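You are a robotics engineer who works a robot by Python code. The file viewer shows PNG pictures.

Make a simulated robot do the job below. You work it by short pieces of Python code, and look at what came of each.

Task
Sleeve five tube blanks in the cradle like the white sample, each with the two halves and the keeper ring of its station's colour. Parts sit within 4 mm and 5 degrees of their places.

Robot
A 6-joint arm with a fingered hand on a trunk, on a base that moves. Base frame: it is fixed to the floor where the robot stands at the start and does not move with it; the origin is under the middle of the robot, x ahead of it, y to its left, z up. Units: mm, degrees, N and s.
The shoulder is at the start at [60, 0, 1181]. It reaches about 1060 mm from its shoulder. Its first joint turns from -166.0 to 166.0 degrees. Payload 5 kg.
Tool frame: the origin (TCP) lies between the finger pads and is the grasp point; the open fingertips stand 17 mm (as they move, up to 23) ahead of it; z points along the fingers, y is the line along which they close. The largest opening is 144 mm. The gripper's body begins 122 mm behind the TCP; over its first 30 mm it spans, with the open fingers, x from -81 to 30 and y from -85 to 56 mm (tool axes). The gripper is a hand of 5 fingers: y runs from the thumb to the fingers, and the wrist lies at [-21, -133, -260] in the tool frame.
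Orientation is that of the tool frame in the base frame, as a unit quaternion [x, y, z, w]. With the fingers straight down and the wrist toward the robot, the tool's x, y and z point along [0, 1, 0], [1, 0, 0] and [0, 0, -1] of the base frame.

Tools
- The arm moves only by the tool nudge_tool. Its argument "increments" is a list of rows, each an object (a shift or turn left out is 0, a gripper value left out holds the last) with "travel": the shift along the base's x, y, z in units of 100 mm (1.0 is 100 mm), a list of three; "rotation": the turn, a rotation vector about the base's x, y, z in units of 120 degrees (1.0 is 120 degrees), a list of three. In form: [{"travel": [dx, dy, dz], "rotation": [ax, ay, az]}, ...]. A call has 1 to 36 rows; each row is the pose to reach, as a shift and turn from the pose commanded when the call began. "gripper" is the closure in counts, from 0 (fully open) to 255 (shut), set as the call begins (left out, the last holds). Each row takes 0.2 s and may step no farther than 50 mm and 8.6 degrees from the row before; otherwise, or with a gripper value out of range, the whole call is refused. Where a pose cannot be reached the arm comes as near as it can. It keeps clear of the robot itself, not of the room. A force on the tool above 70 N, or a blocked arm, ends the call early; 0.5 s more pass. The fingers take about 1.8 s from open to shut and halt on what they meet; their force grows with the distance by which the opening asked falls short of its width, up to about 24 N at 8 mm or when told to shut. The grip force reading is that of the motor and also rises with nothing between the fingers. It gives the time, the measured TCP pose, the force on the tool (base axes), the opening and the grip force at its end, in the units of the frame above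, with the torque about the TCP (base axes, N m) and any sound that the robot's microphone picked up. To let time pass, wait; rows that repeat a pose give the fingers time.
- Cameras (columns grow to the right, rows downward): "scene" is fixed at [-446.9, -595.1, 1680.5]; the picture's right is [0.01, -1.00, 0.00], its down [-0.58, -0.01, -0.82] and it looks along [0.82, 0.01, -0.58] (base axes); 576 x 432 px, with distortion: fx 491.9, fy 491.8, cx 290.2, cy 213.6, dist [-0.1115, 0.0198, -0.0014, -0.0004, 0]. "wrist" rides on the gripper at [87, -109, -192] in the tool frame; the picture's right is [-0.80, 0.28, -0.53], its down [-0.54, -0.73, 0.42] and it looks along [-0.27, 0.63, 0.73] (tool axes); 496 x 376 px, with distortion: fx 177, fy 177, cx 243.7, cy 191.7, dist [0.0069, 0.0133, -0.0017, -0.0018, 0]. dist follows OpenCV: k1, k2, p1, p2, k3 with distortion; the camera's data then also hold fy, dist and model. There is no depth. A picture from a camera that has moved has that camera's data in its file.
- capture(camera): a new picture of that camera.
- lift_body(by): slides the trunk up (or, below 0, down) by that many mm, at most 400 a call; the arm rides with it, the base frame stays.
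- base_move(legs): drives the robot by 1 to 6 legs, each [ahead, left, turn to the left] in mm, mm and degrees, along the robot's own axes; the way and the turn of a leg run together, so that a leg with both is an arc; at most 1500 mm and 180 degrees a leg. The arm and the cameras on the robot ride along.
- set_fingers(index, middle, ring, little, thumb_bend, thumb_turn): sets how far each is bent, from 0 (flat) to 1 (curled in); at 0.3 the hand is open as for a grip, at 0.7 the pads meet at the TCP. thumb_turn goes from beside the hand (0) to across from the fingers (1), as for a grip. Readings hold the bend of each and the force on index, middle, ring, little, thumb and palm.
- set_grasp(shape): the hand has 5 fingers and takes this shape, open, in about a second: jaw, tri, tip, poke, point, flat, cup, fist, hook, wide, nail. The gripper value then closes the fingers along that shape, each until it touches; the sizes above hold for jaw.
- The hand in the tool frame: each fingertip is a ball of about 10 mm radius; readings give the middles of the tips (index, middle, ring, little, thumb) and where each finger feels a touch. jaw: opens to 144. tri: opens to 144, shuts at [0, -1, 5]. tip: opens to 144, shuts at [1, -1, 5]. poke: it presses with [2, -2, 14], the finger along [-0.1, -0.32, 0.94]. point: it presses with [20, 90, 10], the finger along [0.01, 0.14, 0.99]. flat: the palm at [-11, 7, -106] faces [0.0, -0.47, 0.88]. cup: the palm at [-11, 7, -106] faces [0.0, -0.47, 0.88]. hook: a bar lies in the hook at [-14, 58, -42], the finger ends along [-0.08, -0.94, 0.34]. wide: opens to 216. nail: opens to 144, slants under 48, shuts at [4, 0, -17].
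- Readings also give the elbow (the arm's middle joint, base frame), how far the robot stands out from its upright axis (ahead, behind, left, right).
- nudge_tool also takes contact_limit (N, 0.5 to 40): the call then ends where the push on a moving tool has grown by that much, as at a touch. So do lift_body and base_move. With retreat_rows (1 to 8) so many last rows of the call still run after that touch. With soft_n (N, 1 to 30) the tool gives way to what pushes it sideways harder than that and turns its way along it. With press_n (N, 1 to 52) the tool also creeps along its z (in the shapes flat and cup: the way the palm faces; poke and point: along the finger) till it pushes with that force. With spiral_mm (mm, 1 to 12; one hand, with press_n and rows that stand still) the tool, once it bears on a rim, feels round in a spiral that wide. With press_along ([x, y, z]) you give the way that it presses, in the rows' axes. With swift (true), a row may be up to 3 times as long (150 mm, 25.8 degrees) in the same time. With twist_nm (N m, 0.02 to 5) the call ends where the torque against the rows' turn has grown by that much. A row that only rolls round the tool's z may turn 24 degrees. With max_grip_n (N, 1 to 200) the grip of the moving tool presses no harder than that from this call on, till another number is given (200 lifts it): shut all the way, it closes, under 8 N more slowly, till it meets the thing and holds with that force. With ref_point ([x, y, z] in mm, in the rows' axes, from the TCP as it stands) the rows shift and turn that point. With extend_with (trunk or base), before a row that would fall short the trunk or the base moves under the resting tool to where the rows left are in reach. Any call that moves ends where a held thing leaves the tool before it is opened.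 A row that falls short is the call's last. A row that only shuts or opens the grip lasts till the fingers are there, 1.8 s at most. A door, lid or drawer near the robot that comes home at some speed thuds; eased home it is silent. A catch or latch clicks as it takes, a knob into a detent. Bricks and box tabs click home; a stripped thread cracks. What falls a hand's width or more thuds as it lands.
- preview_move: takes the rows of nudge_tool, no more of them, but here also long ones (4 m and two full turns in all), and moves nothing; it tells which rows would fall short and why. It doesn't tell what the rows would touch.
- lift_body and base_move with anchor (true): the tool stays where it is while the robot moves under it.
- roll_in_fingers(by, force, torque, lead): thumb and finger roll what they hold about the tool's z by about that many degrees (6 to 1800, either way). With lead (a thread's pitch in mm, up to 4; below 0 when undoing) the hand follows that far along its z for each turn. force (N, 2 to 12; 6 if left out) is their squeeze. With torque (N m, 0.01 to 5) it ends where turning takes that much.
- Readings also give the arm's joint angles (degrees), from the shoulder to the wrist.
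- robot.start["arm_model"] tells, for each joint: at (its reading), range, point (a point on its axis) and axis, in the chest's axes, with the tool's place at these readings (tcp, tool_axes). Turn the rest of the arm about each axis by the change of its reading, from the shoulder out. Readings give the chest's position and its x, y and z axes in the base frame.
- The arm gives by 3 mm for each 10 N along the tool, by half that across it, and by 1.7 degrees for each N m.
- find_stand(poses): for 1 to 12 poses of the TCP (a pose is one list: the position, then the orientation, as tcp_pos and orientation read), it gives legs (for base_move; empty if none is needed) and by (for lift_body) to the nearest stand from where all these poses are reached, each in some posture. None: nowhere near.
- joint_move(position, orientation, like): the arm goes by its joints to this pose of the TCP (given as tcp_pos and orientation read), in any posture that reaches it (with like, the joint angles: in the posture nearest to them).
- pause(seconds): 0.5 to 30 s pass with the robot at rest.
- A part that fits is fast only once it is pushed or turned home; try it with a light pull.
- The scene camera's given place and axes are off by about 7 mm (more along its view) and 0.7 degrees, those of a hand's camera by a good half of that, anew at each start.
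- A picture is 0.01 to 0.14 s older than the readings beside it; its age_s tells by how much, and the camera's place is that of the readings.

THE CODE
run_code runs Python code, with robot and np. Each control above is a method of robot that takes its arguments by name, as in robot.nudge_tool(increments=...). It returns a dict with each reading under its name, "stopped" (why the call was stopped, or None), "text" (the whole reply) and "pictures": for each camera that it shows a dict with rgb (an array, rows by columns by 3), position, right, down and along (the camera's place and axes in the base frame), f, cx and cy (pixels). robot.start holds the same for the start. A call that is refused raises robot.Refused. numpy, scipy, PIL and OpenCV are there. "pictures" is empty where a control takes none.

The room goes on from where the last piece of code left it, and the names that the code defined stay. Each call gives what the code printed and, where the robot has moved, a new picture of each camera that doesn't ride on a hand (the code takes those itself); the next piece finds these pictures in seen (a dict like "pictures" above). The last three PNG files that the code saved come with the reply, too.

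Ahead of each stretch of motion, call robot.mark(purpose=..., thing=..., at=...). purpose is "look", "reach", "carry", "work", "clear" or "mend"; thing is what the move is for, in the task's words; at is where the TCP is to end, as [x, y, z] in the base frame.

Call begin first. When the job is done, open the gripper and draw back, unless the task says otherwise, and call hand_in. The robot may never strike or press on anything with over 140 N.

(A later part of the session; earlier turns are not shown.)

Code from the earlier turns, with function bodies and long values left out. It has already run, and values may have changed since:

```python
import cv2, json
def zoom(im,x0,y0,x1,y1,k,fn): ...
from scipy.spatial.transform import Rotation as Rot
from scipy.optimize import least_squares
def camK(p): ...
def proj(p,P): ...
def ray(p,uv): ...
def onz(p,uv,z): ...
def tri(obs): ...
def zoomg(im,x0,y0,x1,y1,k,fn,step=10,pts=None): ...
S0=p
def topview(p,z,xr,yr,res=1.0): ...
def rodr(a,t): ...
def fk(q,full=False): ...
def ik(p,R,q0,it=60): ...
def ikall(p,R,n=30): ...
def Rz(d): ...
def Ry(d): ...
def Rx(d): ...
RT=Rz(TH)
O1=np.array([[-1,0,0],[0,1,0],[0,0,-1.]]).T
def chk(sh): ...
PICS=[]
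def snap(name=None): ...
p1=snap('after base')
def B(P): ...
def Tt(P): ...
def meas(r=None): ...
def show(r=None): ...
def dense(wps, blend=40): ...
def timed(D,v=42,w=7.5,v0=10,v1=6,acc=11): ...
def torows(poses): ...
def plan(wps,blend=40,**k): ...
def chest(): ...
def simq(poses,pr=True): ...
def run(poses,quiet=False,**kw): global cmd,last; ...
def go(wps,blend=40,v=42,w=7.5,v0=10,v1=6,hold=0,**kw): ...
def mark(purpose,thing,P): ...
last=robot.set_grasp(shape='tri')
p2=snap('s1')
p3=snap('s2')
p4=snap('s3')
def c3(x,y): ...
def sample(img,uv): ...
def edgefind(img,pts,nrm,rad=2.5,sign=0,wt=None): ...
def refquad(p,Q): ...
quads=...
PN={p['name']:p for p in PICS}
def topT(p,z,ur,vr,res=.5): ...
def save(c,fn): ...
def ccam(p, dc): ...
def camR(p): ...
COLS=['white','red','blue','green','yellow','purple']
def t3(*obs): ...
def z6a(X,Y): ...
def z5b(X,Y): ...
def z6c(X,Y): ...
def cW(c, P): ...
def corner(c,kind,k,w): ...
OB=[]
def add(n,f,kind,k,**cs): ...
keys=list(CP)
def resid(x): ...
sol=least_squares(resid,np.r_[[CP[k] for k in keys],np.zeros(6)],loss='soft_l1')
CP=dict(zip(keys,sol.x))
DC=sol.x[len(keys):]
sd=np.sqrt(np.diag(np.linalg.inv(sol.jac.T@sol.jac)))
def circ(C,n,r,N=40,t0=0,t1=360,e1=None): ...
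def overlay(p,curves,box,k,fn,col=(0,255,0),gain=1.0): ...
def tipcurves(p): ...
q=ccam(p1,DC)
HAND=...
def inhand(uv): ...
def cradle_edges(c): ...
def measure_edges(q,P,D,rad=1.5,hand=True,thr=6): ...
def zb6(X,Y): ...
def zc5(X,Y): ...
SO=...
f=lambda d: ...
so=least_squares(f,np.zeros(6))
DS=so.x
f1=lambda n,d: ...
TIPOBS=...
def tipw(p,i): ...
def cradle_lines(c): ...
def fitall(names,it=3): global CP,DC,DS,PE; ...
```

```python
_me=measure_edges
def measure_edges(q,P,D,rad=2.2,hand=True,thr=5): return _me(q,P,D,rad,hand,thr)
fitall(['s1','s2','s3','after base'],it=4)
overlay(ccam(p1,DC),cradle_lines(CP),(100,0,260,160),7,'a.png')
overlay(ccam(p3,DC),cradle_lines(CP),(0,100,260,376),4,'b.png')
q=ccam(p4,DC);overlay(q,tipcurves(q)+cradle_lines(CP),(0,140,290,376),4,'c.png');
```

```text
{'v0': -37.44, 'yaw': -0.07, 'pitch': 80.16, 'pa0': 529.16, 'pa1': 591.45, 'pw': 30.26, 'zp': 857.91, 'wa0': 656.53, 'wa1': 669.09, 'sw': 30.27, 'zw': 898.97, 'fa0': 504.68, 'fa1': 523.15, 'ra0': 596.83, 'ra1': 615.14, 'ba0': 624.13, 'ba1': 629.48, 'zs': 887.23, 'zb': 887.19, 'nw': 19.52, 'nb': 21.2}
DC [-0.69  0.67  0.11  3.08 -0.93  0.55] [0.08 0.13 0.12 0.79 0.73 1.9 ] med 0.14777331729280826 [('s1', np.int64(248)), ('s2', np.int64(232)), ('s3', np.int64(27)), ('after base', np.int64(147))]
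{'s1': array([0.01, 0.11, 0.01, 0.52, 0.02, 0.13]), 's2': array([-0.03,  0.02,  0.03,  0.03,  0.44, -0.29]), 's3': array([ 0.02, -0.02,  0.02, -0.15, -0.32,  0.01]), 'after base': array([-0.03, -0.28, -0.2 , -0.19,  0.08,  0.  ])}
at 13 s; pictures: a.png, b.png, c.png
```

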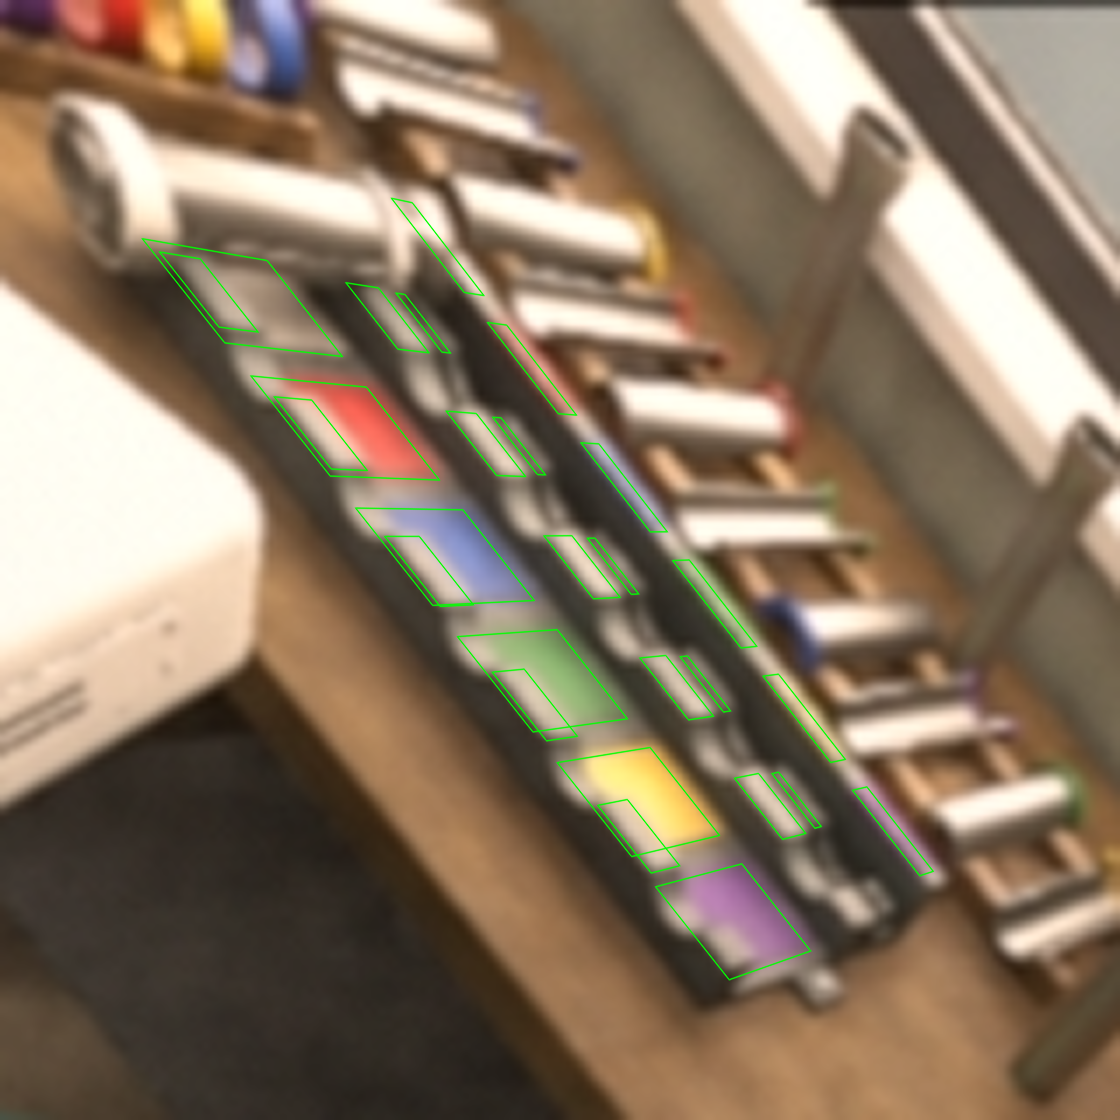

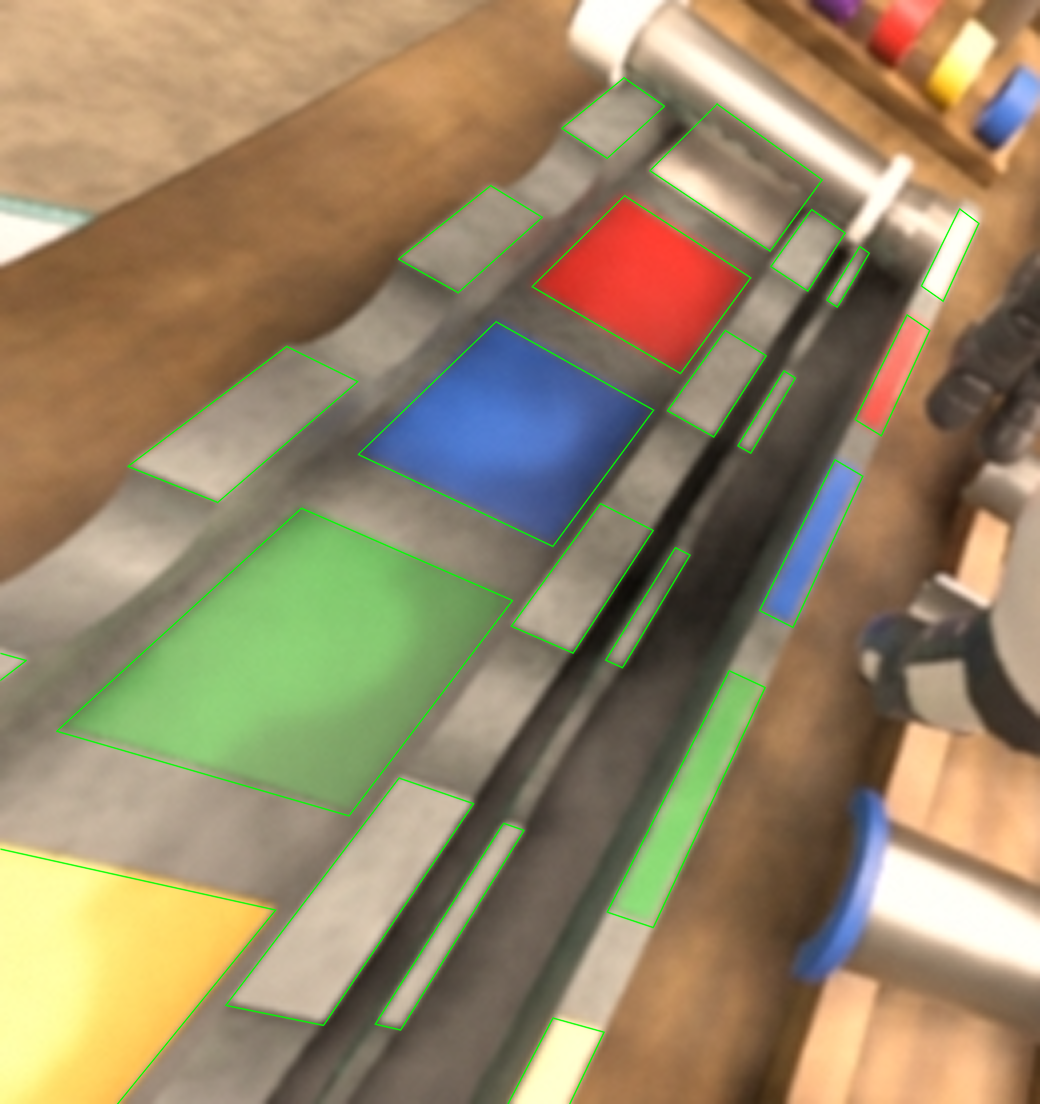

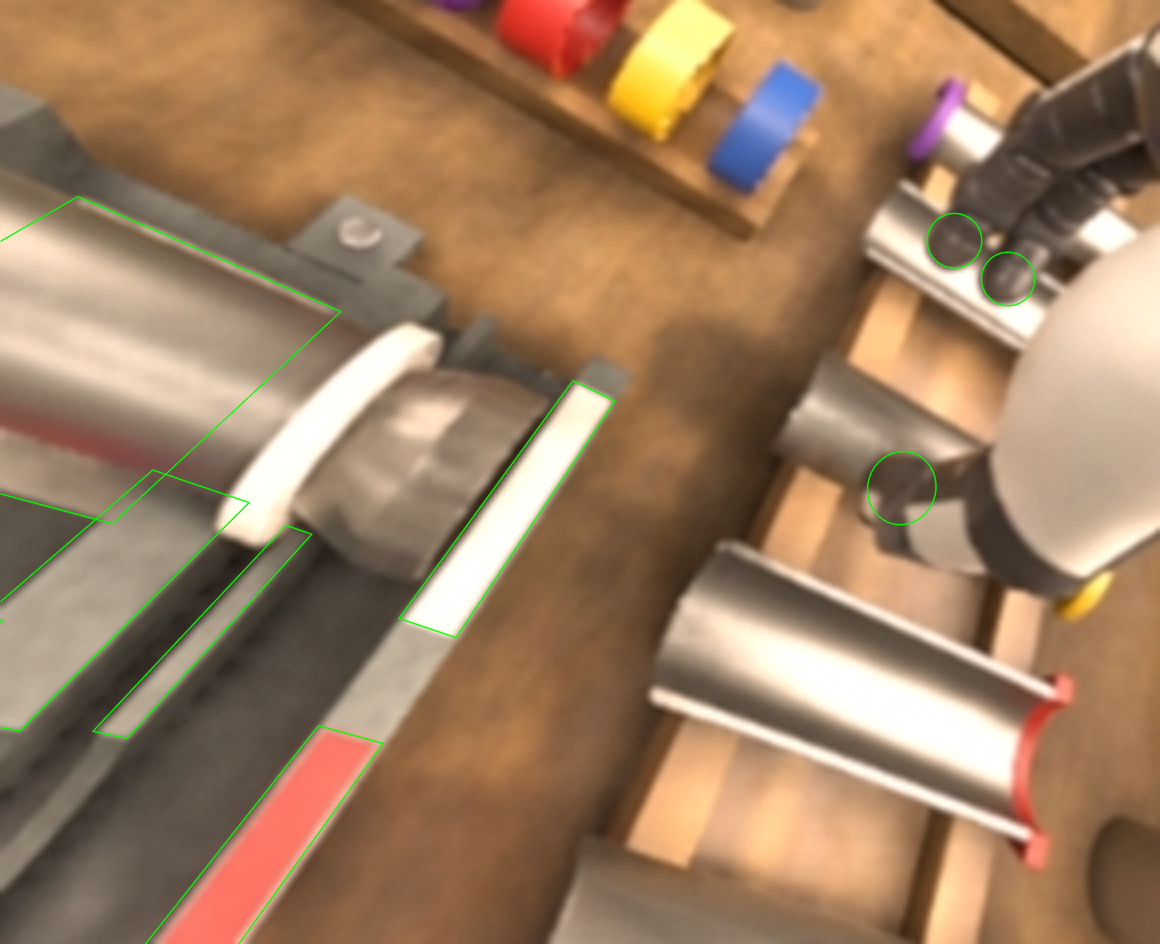

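```python
p5=snap('s3b');PN['s3b']=p5
print(p5['position']-p4['position'],np.degrees(Rot.from_matrix(camR(p5)@camR(p4).T).as_rotvec()),p4['age_s'],p5['age_s'],[p['age_s'] for p in PICS])
g=lambda p:cv2.cvtColor(p['rgb'],cv2.COLOR_RGB2GRAY)
pts=cv2.goodFeaturesToTrack(g(p4),60,.02,15);n2,st,_=cv2.calcOpticalFlowPyrLK(g(p4),g(p5),pts,None)
d=(n2-pts)[:,0];print(np.median(d,0),d.std(0))
def ccam(p,dc):
    if '_R' not in p: p['_R']=camR(p)
    Rm=p['_R'];R2=Rot.from_rotvec(np.radians(dc[:3])).as_matrix().T@Rm
    q=dict(p);q['_R']=R2;q['position']=p['position']+Rm.T@dc[3:6];q['right'],q['down'],q['along']=R2
    if len(dc)>6:
        q['f']=p['f']*(1+dc[6]/100);q['fy']=p['fy']*(1+dc[6]/100);q['cx']=p['cx']+dc[7];q['cy']=p['cy']+dc[8];q['dist']=np.array(p['dist'])+[dc[9]/100,0,0,0,0]
    return q
def fitall(names,it=3,si=(1,2,2,1),sp=(.05,.3)):
    global CP,DC,PE,so,Ms
    PE={n:np.zeros(6) for n in names}
    if len(DC)==6: DC=np.r_[DC,0,0,0,0]
    for _ in range(it):
        P,D,kinds=cradle_edges(CP);Pw=cW(CP,P);Dw=cW(CP,P+D)-Pw
        Ms={}
        for n in names:
            e,nn,ok,g=measure_edges(ccam(ccam(PN[n],DC),PE[n]),Pw,Dw)
            if n=='after base': ok&=np.isin(kinds,['F','R','S'])
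            Ms[n]=(e,nn,ok,g)
        def rs(x):
            c=dict(zip(keys,x));K=len(keys);dc=x[K:K+10];pe=x[K+10:].reshape(-1,6);Pw=cW(c,cradle_edges(c)[0]);r=[]
            for i,n in enumerate(names):
                e,nn,ok,g=Ms[n];r.append((((proj(ccam(ccam(PN[n],dc),pe[i]),Pw[ok])-e[ok])*nn[ok]).sum(1))/.35)
            for p,i,uv in TIPOBS: r.append((proj(ccam(p,dc),tipw(p,i))[0]-uv)/.7)
            r+=[dc[:3]/.5,dc[3:6]/2.5,dc[6:]/np.array(si),(pe[:,:3]/sp[0]).ravel(),(pe[:,3:]/sp[1]).ravel()]
            return np.concatenate(r)
        so=least_squares(rs,np.r_[[CP[k] for k in keys],DC,np.ravel([PE[n] for n in names])],loss='soft_l1')
        K=len(keys);CP={k:float(v) for k,v in zip(keys,so.x)};DC=so.x[K:K+10];PE=dict(zip(names,so.x[K+10:].reshape(-1,6)))
    sd=np.sqrt(np.diag(np.linalg.inv(so.jac.T@so.jac)))
    print({k:round(v,2) for k,v in CP.items()});print('DC',DC,sd[K:K+10],'cost',so.cost,'med',np.median(np.abs(so.fun))*.35,[(n,Ms[n][2].sum()) for n in names]);print(PE)
fitall(['s1','s2','s3','after base'],it=3)
overlay(ccam(p3,DC),cradle_lines(CP),(0,100,260,376),4,'b.png');
```

```text
[0. 0. 0.] [0. 0. 0.] 0.042 0.042 [0.051, 0.045, 0.019, 0.042, 0.042]
[0.02 0.03] [0.13 0.13]
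{'v0': -36.06, 'yaw': -0.04, 'pitch': 80.11, 'pa0': 529.31, 'pa1': 591.72, 'pw': 30.22, 'zp': 854.88, 'wa0': 657.32, 'wa1': 669.87, 'sw': 30.24, 'zw': 895.75, 'fa0': 504.6, 'fa1': 523.26, 'ra0': 597.16, 'ra1': 615.57, 'ba0': 624.65, 'ba1': 630.02, 'zs': 884.8, 'zb': 884.3, 'nw': 19.48, 'nb': 21.18}
DC [-0.16  0.81  0.12  3.09 -1.38  1.35  0.39  0.51 -2.02 -0.16] [0.16 0.2  0.15 0.7  0.99 1.63 0.34 0.51 0.75 0.27] cost 302.385132240384 med 0.13836101458756275 [('s1', np.int64(247)), ('s2', np.int64(236)), ('s3', np.int64(27)), ('after base', np.int64(168))]
{'s1': array([-0.01,  0.03,  0.02,  0.55, -0.12,  0.04]), 's2': array([-0.12, -0.  ,  0.03, -0.08,  0.32, -0.08]), 's3': array([ 0.01, -0.01,  0.01, -0.1 , -0.09,  0.03]), 'after base': array([ 0.04, -0.01, -0.41, -0.07,  0.06, -0.02])}
at 13 s; pictures: b.png
```

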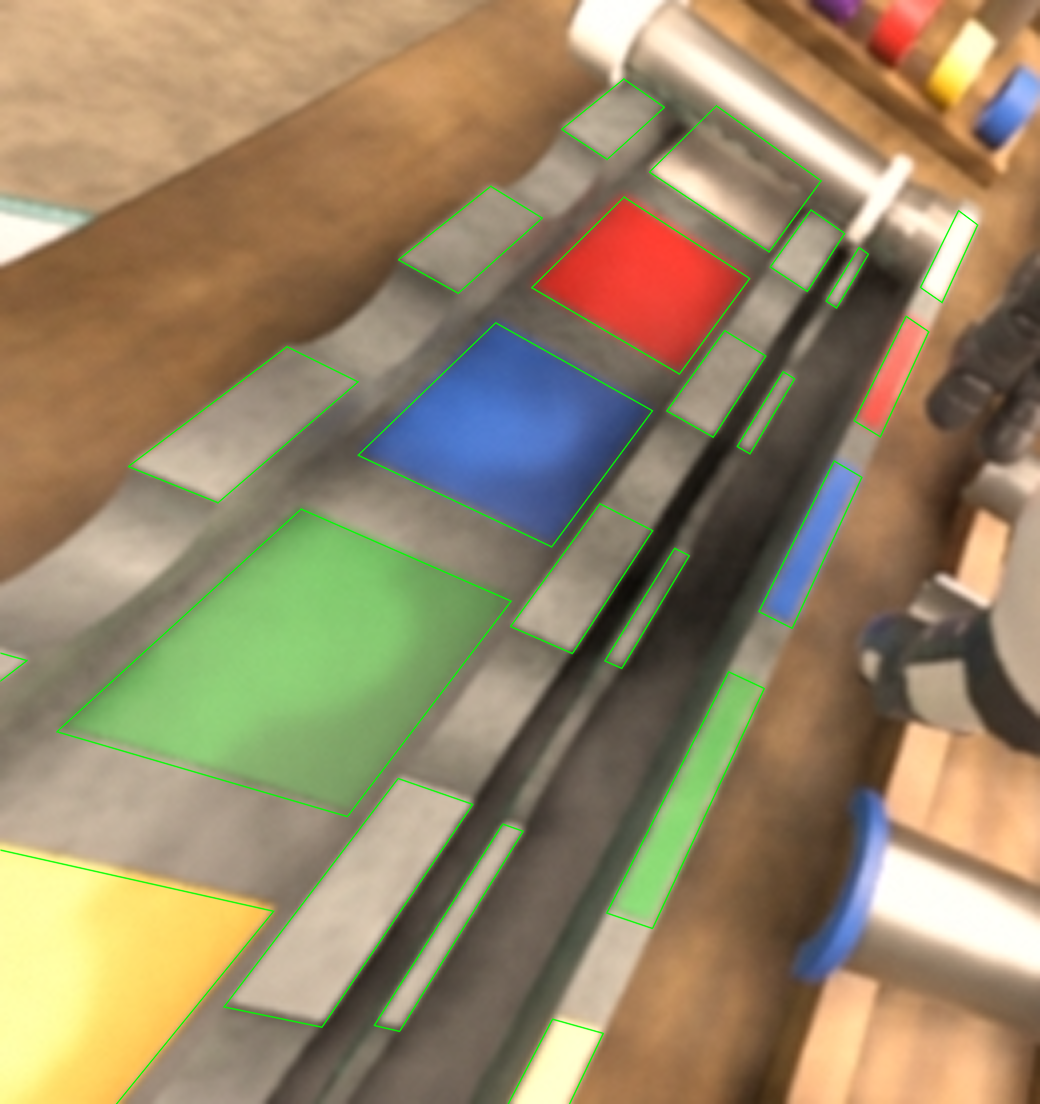

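```python
def cam(p): 
    q=ccam(p,DC)
    return ccam(q,PE[p['name']]) if p.get('name') in PE else q
so2=least_squares(f,np.zeros(6));DS=so2.x;SC=ccam(S0,DS);print(DS)
def cyl(q,C0,C1,r,ends=(1,1),r1=None):
    C0=np.array(C0,float);C1=np.array(C1,float);ax=(C1-C0)/np.linalg.norm(C1-C0);r1=r if r1 is None else r1
    w=q['position']-C0;w-=ax*(w@ax);d=np.linalg.norm(w);w/=d;t=np.cross(ax,w);L=[]
    for sg in(1,-1):
        n=w*(r/d)+sg*t*np.sqrt(1-(r/d)**2);L.append(np.linspace(C0+r*n,C1+r1*n,12))
    if ends[0]:L.append(circ(C0,ax,r))
    if ends[1]:L.append(circ(C1,ax,r1))
    return L
def samp(q,k=0,za=893.5,rs=21,rf=27,f0=616.5,f1=623.5,rr=28,r0=478,r1=502,te=470,rt=17,rk=23,k1=656):
    A=lambda a:cW(CP,[a,-k*CP['pitch'],za])[0]
    return cyl(q,A(r1),A(f0),rs,(1,0))+cyl(q,A(f0),A(f1),rf)+cyl(q,A(r0),A(r1),rr)+cyl(q,A(te),A(r0),rt,(1,0))+cyl(q,A(k1-15),A(k1),rk,(0,1))
def both(p,fun,box,k,gain=1.):
    return np.concatenate([overlay(p,[],box,k,None,gain=gain),overlay(p,fun(p),box,k,None,gain=gain)],0)
save(both(cam(p3),samp,(132,80,256,182),7),'a.png')
save(both(cam(p4),samp,(0,170,170,300),5),'b.png')
save(both(SC,samp,(125,210,205,285),9),'c.png')
```

```text
[-0.23 -0.14  0.26 -0.47  2.39 -3.89]
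at 13 s; pictures: a.png, b.png, c.png
```

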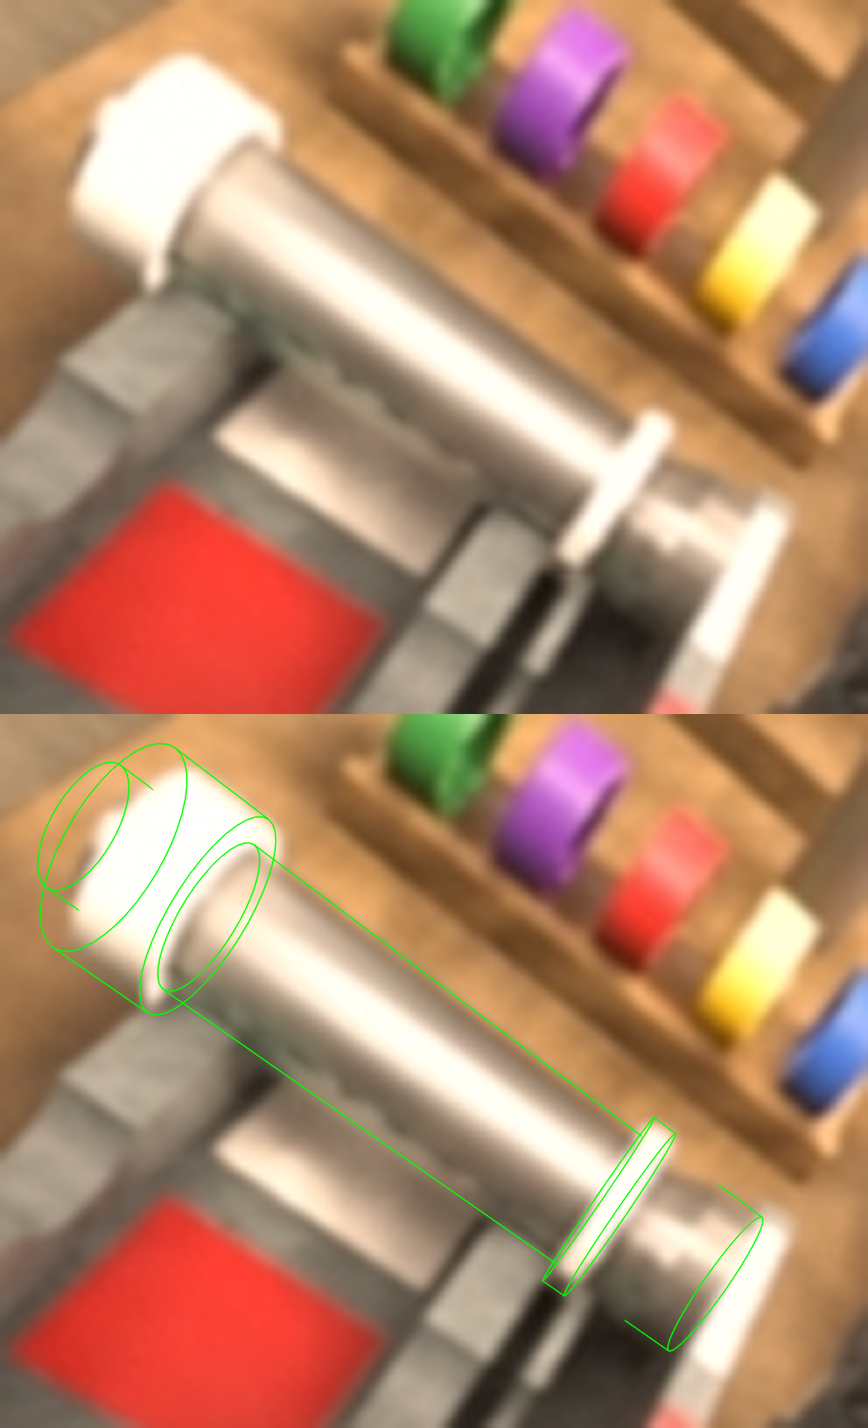

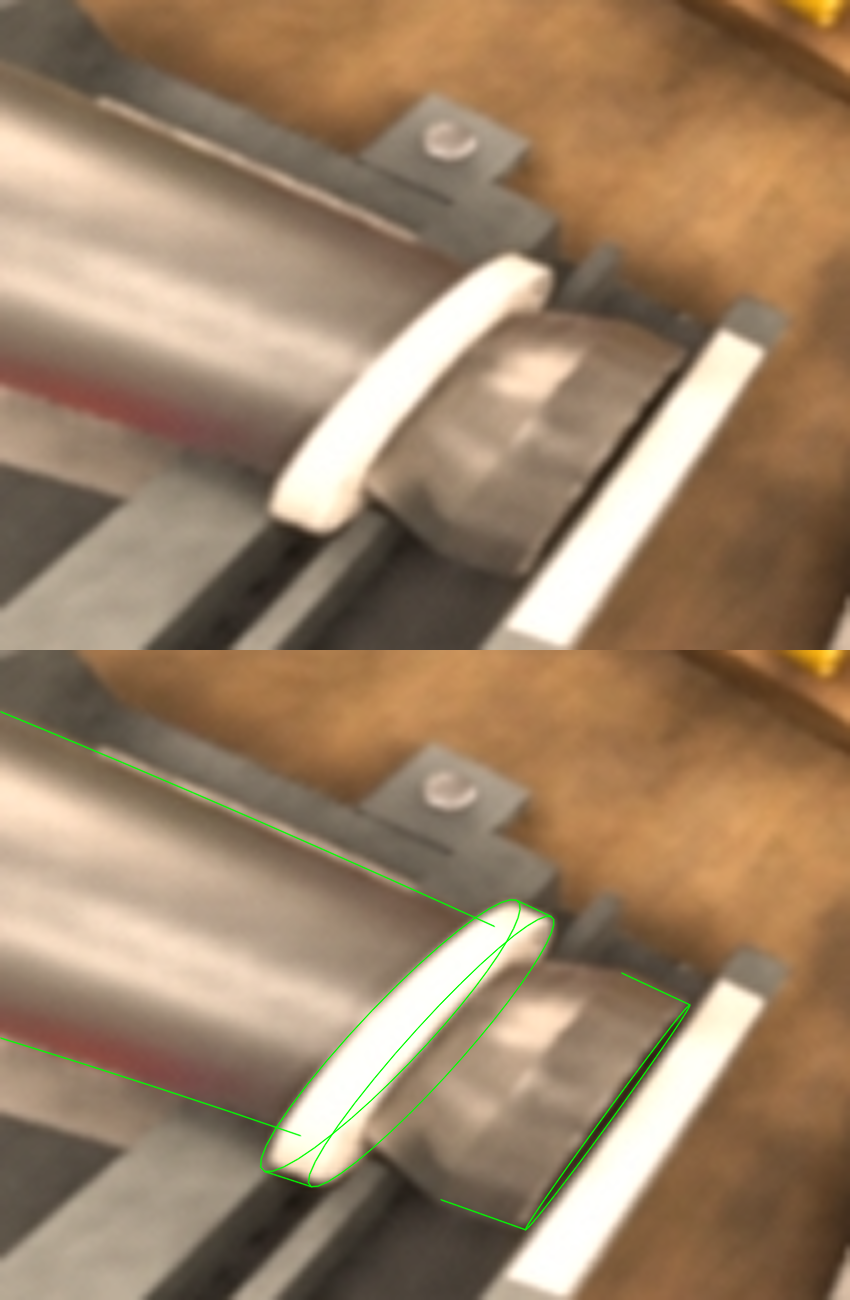

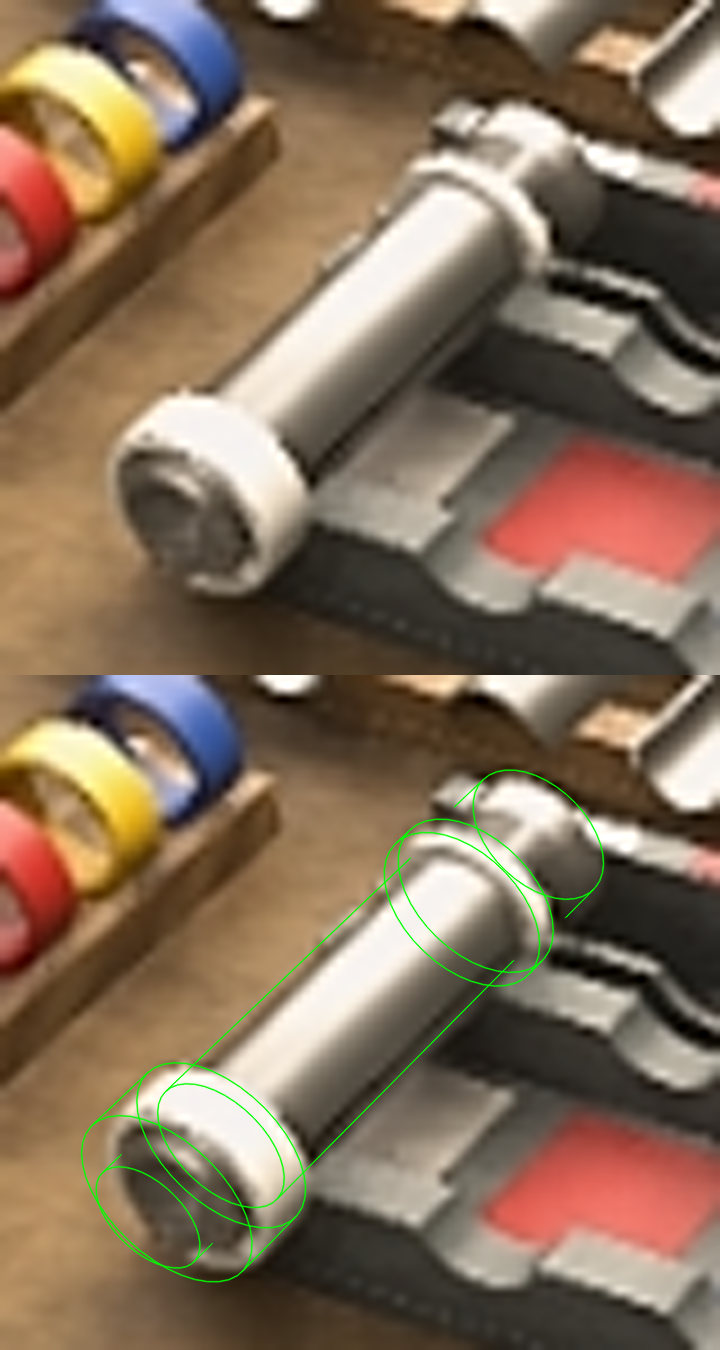

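```python
def T3(*obs):
    X,res=tri([(SC if n=='S' else cam(PN[n]),np.array(xy)) for n,xy in obs]);return Tt(X),res
print('red fl L',T3(('s3',(265.4,311.9)),('S',(219.2,193.7))))
print('red fl R',T3(('s3',(258.4,352.4)),('S',(231.9,196.9))))
print('green fl R',T3(('s2',c3(874,910)),('S',zc5(199,346))))
print('green fl L',T3(('s2',c3(881,830)),('S',zc5(129,328))))
print('yel fl L',T3(('s1',c3(906,1065)),('S',zc5(654,460))))
print('pur fl R',T3(('s1',c3(916,862)),('S',zc5(457,410))))
print('pur fl L',T3(('s1',c3(918,804)),('S',zc5(382,390))))
print('red near L',T3(('s3',(181,276.3)),('S',zb6(995,533))))
print('table FL',T3(('s1',c3(704,206)),('s2',c3(597,166)),('s3',c3(370,168))))
print('t1 top',T3(('s1',c3(905,207)),('s2',c3(860,162)),('s3',c3(721,165)),('S',(91.3,172))))
print('ringrack FR top',T3(('s2',c3(540,263)),('s3',c3(149,340)),('S',zb6(466,797))))
print('sill end',T3(('s1',c3(1021,211)),('s2',c3(1026,194)),('s3',c3(1015,204))))
print('sill R end',T3(('after base',(291,116)),('S',zc5(840,235))))
save(topT(cam(p4),880,(690,920),(-130,240),.3),'a.png')
save(topT(SC,875,(690,920),(-560,240),.55),'b.png')
```

```text
red fl L (array([861.34, -21.05, 874.51]), [array([-0.5, -0.6]), array([ 0.2, -0.2])])
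red fl R (array([859.19, -66.41, 876.56]), [array([-0.7, -0.8]), array([ 0.3, -0.3])])
green fl R (array([ 862.08, -220.57,  874.35]), [array([-0.3, -0.3]), array([ 0.2, -0.1])])
green fl L (array([ 860.66, -176.56,  875.38]), [array([-0.2, -0.3]), array([ 0.2, -0.1])])
yel fl L (array([ 868.56, -489.16,  870.1 ]), [array([-0.2, -0.2]), array([ 0.1, -0.1])])
pur fl R (array([ 870.59, -373.72,  868.39]), [array([-0.1,  0.4]), array([-0.3, -0.1])])
pur fl L (array([ 861.96, -332.93,  875.37]), [array([ 0.1, -0. ]), array([0., 0.])])
red near L (array([722.99, -24.79, 874.87]), [array([0.1, 0.4]), array([-0.2,  0. ])])
table FL (array([430.53, 292.34, 844.48]), [array([ 0.3, -0.3]), array([-0.5,  0. ]), array([0.5, 0.7])])
t1 top (array([ 627.77,  229.04, 1019.73]), [array([0.4, 0.2]), array([-0.3, -0.6]), array([-0.9,  1.2]), array([-0.2, -0.4])])
ringrack FR top (array([479.39,  85.95, 864.35]), [array([0.6, 0.1]), array([-0.7, -0.6]), array([0.1, 0.4])])
sill end (array([1003.18, 1241.22,  964.34]), [array([0.3, 0.2]), array([-0.4,  0.2]), array([ 0.1, -0.4])])
sill R end (array([ 955.67, -560.2 ,  981.04]), [array([-0.6, -0.6]), array([1.5, 0.2])])
at 13 s; pictures: a.png, b.png
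```

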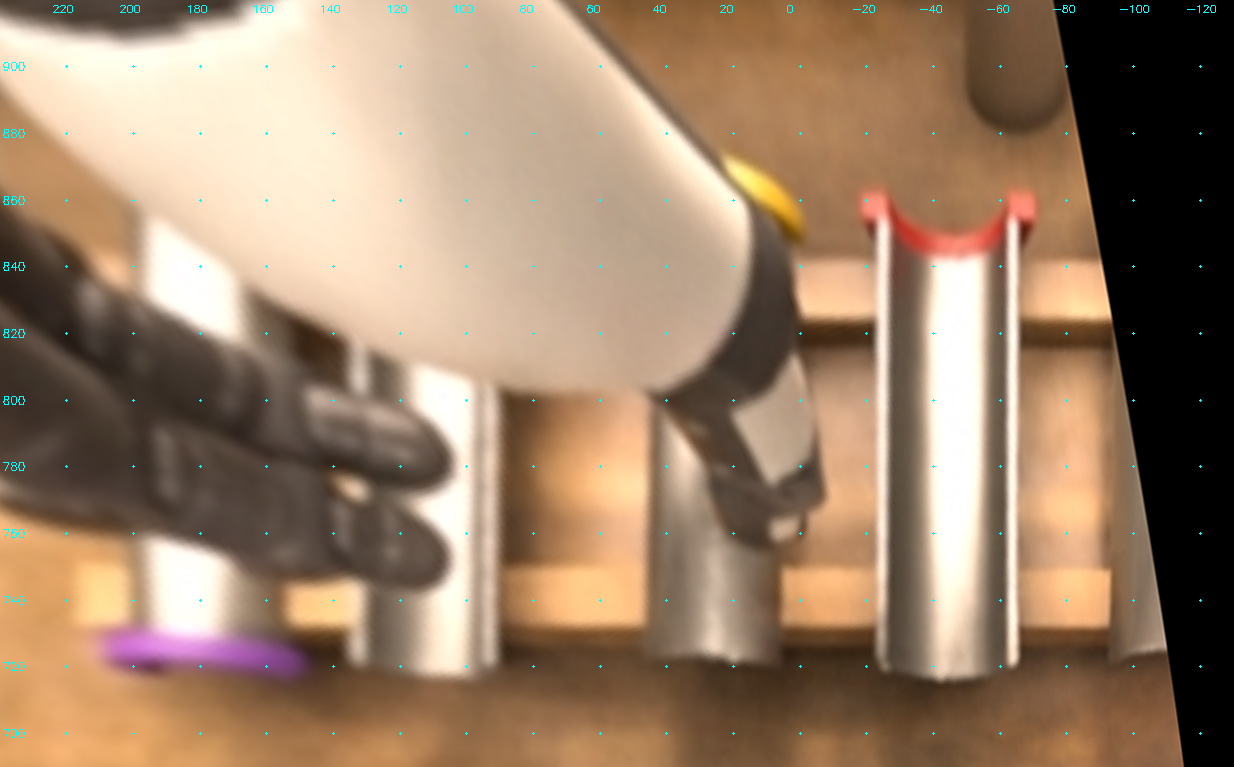

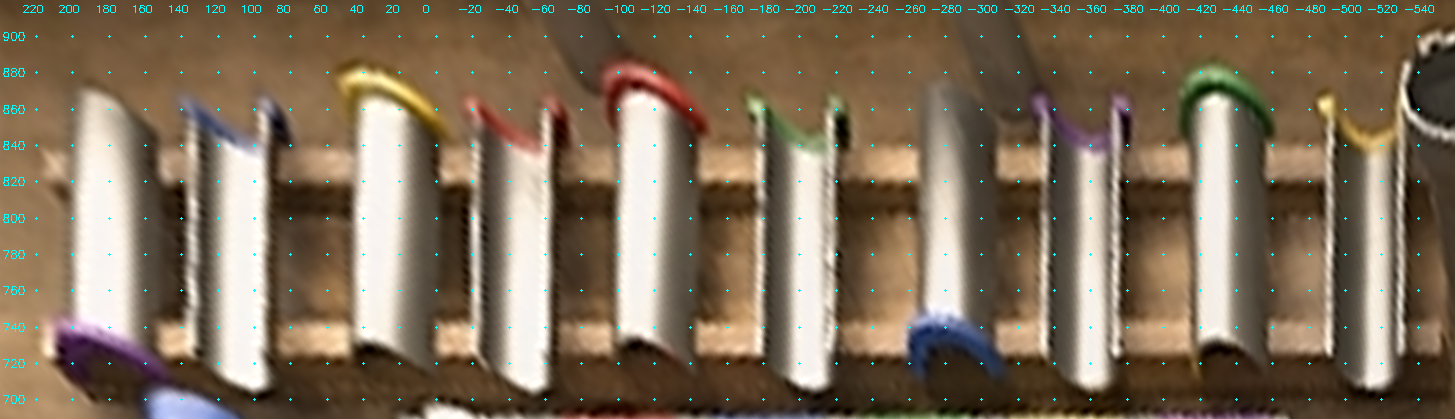

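```python
def toolpt(p,uv,x):
    q=cam(p);R=Rot.from_quat(p['quat']).as_matrix();o=R.T@(q['position']-p['tcp']);d=R.T@ray(q,uv);return o+d*(x-o[0])/d[0]
for uv in[(238.5,200.5),(246,188),(252,180),(262,168),(290,152)]: print('index',uv,toolpt(p4,uv,12),toolpt(p4,uv,16))
for uv in[(225.5,262),(235,268),(256,268),(280,240)]: print('thumb',uv,toolpt(p4,uv,0),toolpt(p4,uv,8))
RS,RI,RF,HL,FT=20.5,17.3,26.,143.,6.5
def halfmodel(q,P,R,upper=False):
    # P: centre of the flange's back face on the axis (base); R: x toward flange, z up
    W=lambda L:np.array(L,float)@R.T+P
    L=[]
    if not upper:
        for sg in(1,-1):
            L.append(W([[-FT,sg*RS,0],[-HL,sg*RS,0],[-HL,sg*RI,0],[0,sg*RI,0],[0,sg*RF,0],[-FT,sg*RF,0],[-FT,sg*RS,0]]))
        t=np.linspace(0,np.pi,20)
        for a,r in((0,RI),(-HL,RI)): L.append(W(np.c_[np.full(20,a),r*np.cos(t),-r*np.sin(t)]))
    else:
        t=np.linspace(0,np.pi,20)
        for a,r in((0,RF),(-FT,RF),(-HL,RS),(-FT,RS)): L.append(W(np.c_[np.full(20,a),r*np.cos(t),r*np.sin(t)]))
        for sg in(1,-1): L.append(W([[-FT,sg*RS,0],[-HL,sg*RS,0]]))
        L+=[l for l in cyl(q,W([-FT,0,0]),W([-HL,0,0]),RS,(0,0)) if ((l[0]-P)@R[:,2])>0]
    return L
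def rack(q):
    L=[]
    for v in(112,-44,-199,-355,-511): L+=halfmodel(q,B([864.5,v,875]),RT)
    for v in(31,-117,-433): L+=halfmodel(q,B([864.5,v,864]),RT,True)
    for v in(190,-277): L+=halfmodel(q,B([721.5,v,864]),RT@Rz(180),True)
    return L
overlay(cam(p4),rack(cam(p4)),(130,150,300,376),6,'a.png')
overlay(cam(p3),rack(cam(p3)),(190,230,310,376),7,'b.png')
overlay(SC,rack(SC),(120,165,400,285),5,'c.png');
```

```text
index (238.5, 200.5) [12.   41.92  4.95] [16.   33.94 -5.73]
index (246, 188) [12.   60.63 -5.6 ] [ 16.    51.64 -15.72]
index (252, 180) [ 12.    70.05 -16.86] [ 16.    60.55 -26.36]
index (262, 168) [ 12.    81.36 -36.58] [ 16.    71.24 -45.01]
index (290, 152) [ 12.    64.43 -93.33] [ 16.    55.23 -98.69]
thumb (225.5, 262) [  0.   -43.21   4.12] [  8.   -49.   -14.19]
thumb (235, 268) [ -0.   -52.9  -23.49] [  8.   -57.79 -39.22]
thumb (256, 268) [  0.   -56.68 -60.84] [  8.   -61.22 -73.09]
thumb (280, 240) [  0.   -36.55 -85.93] [  8.   -42.96 -95.85]
at 13 s; pictures: a.png, b.png, c.png
```

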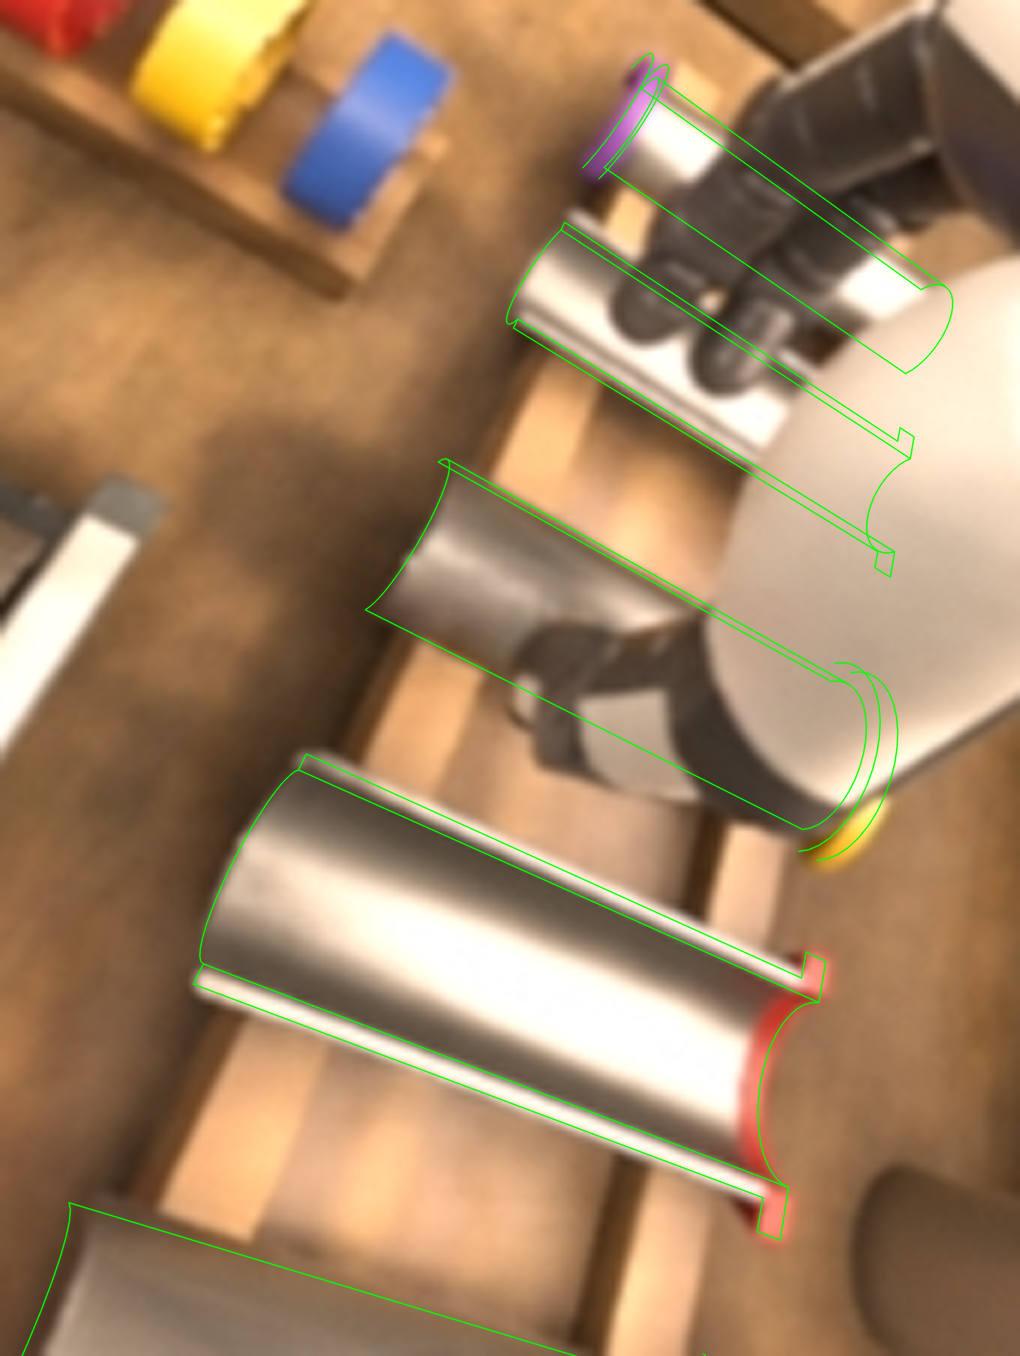

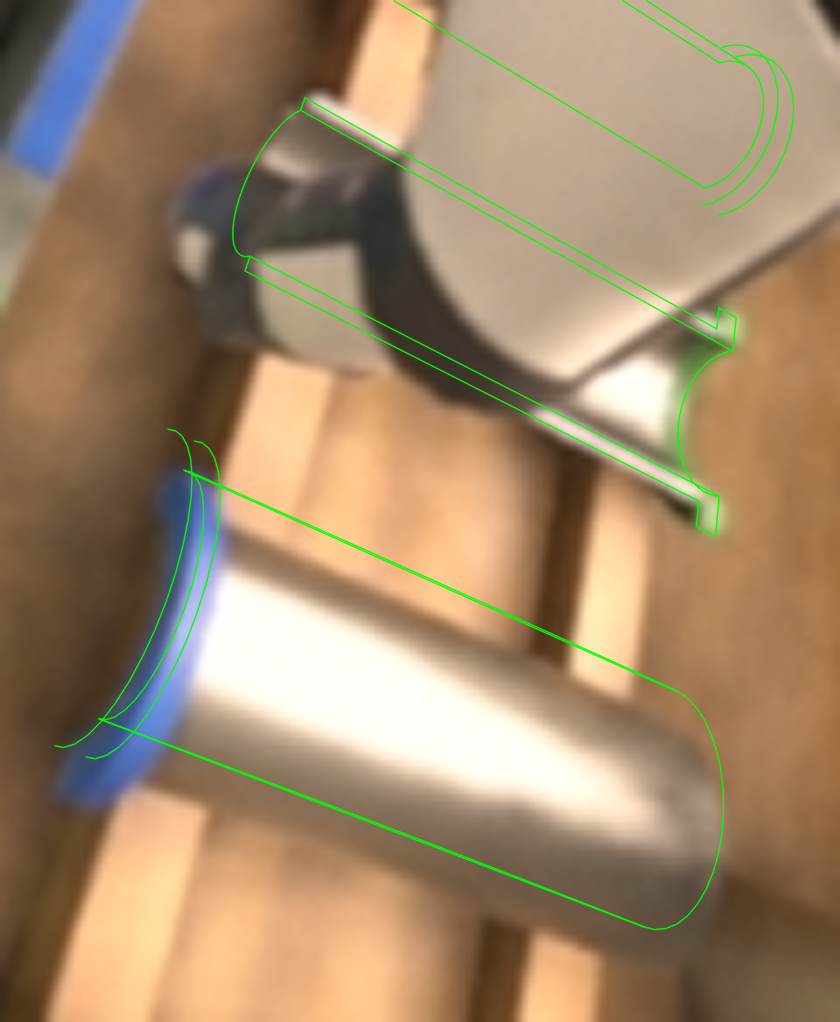

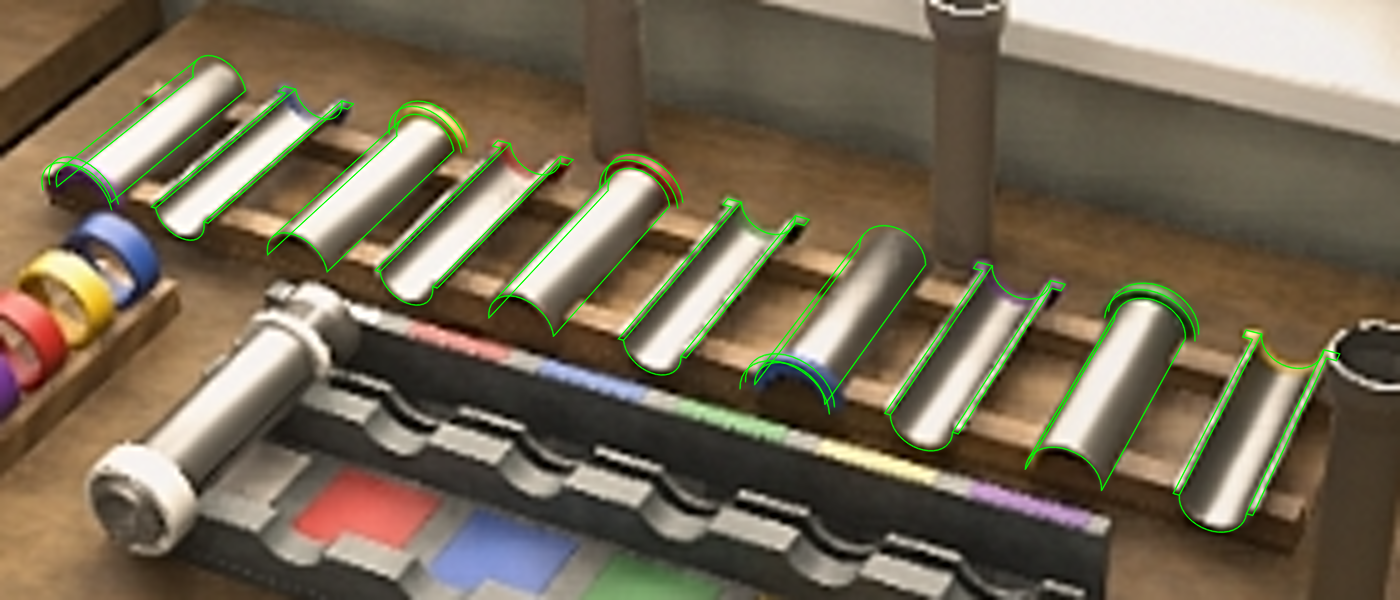

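```python
for uv in[(252,209.5),(256,202),(261,194),(268,186),(278,179)]: print('middle',uv,toolpt(p4,uv,-13),toolpt(p4,uv,-10),toolpt(p4,uv,-6))
sc=ccam(robot.capture(camera='scene')['pictures']['scene'],DS)
def tc(q):
    R=meas()[1];return [circ(meas()[0]+R@np.array(t),meas()[0]+R@np.array(t)-q['position'],10) for t in last['fingertips']]
save(both(sc,tc,(150,135,230,205),10,gain=1.4),'a.png')
zoomg((255*(p3['rgb']/255.)**.55).astype(np.uint8),220,135,320,230,10,'b.png')
```

```text
middle (252, 209.5) [-13.    41.52   4.84] [-10.    37.06  -1.14] [-6.   31.11 -9.12]
middle (256, 202) [-13.    53.33  -0.53] [-10.    48.51  -6.35] [ -6.    42.09 -14.11]
middle (261, 194) [-13.    65.05  -8.68] [-10.    59.88 -14.25] [ -6.    52.98 -21.68]
middle (268, 186) [-13.    73.37 -22.7 ] [-10.    67.94 -27.85] [ -6.    60.71 -34.71]
middle (278, 179) [-13.    73.8  -44.34] [-10.    68.36 -48.83] [ -6.    61.11 -54.82]
at 13 s; pictures: a.png, b.png
```

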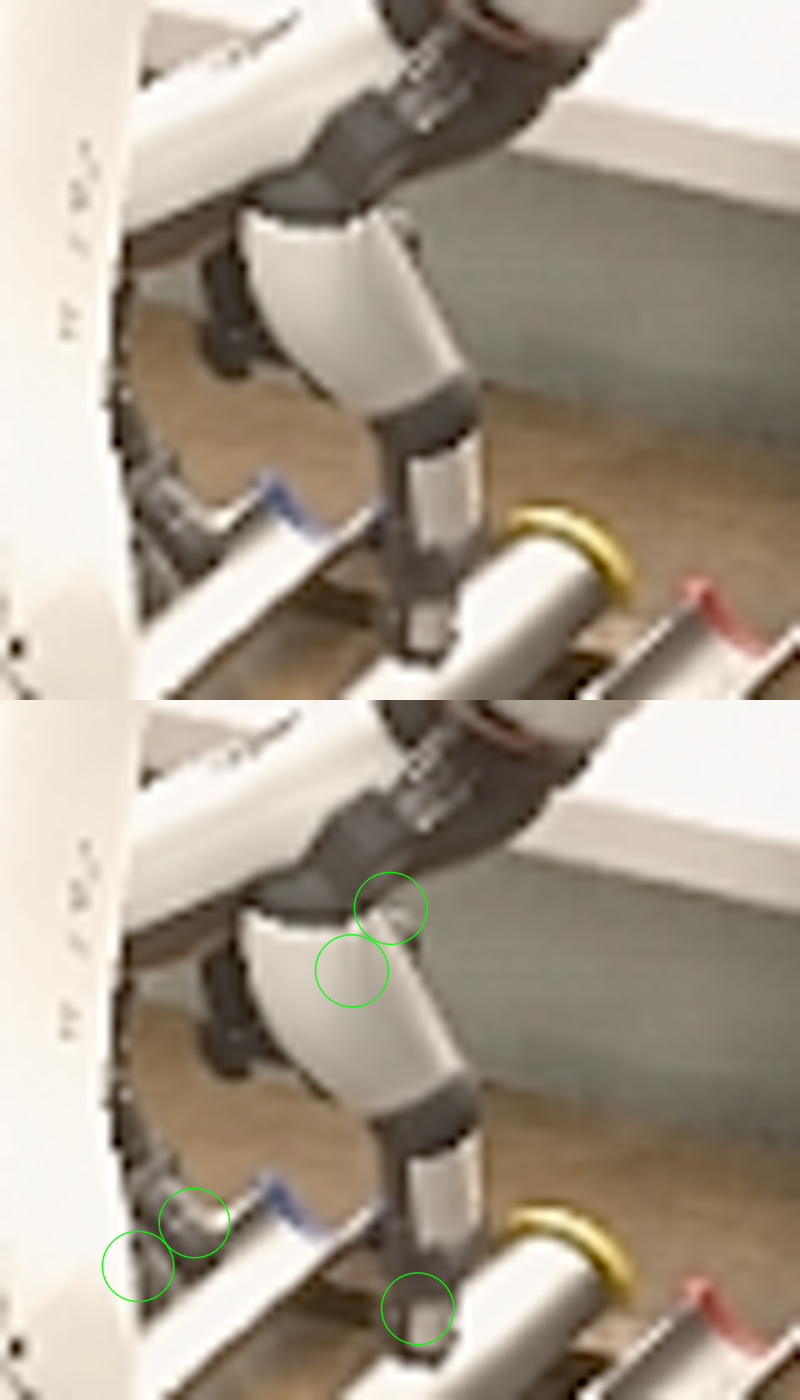

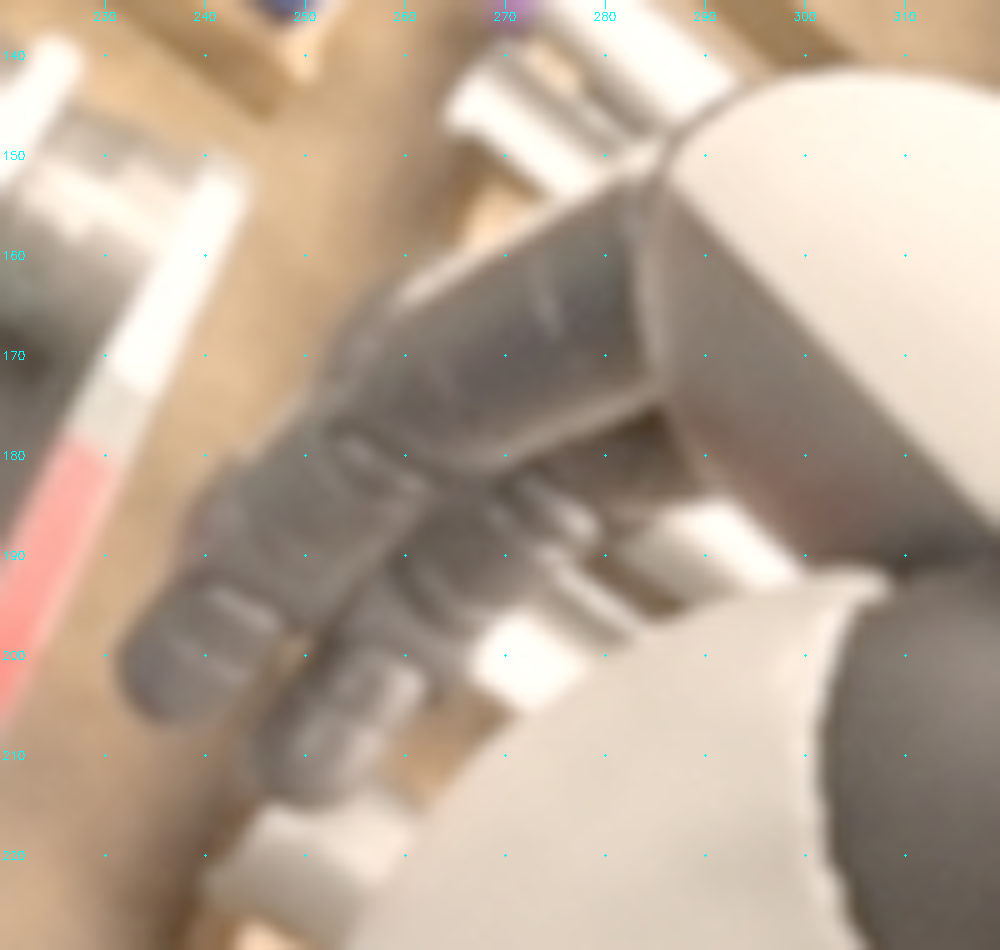

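```python
mark('reach','blue lower half',[799,113,876])
go([([795,108,935],O1,25),([799,113,912],O1)],gripper=165)
print(last['fingertips'])
p=snap('s4');PN['s4']=p;q=cam(p)
overlay(q,rack(q)+tipcurves(q),(150,150,320,376),6,'a.png');
save(topT(q,875,(690,920),(-60,240),.3),'b.png')
```

```text
t 14.7 stop None tcpT [799.14 114.1  911.1 ] cmdT [799. 113. 912.] rot err [-0.38  0.16 -0.02] F [ 0.37 -0.6  -0.7 ] M [0.   0.02 0.  ] w 48.9 g 0.0 ff [0.0, 0.0, 0.0, 0.0, 0.0, 0.0] q [   1.    50.3   74.6 -118.   -58.4   98.7] chest z 1181.0
    ["joints allow a turn about the tool's z of: [50.0, -50.0]"]
[[12.0, 35.3, 6.1], [-12.6, 35.6, 6.9], [-35.0, -10.3, -78.5], [-53.0, -12.7, -88.3], [-0.2, -35.5, 4.2]]
at 15 s; pictures: scene, a.png, b.png
```

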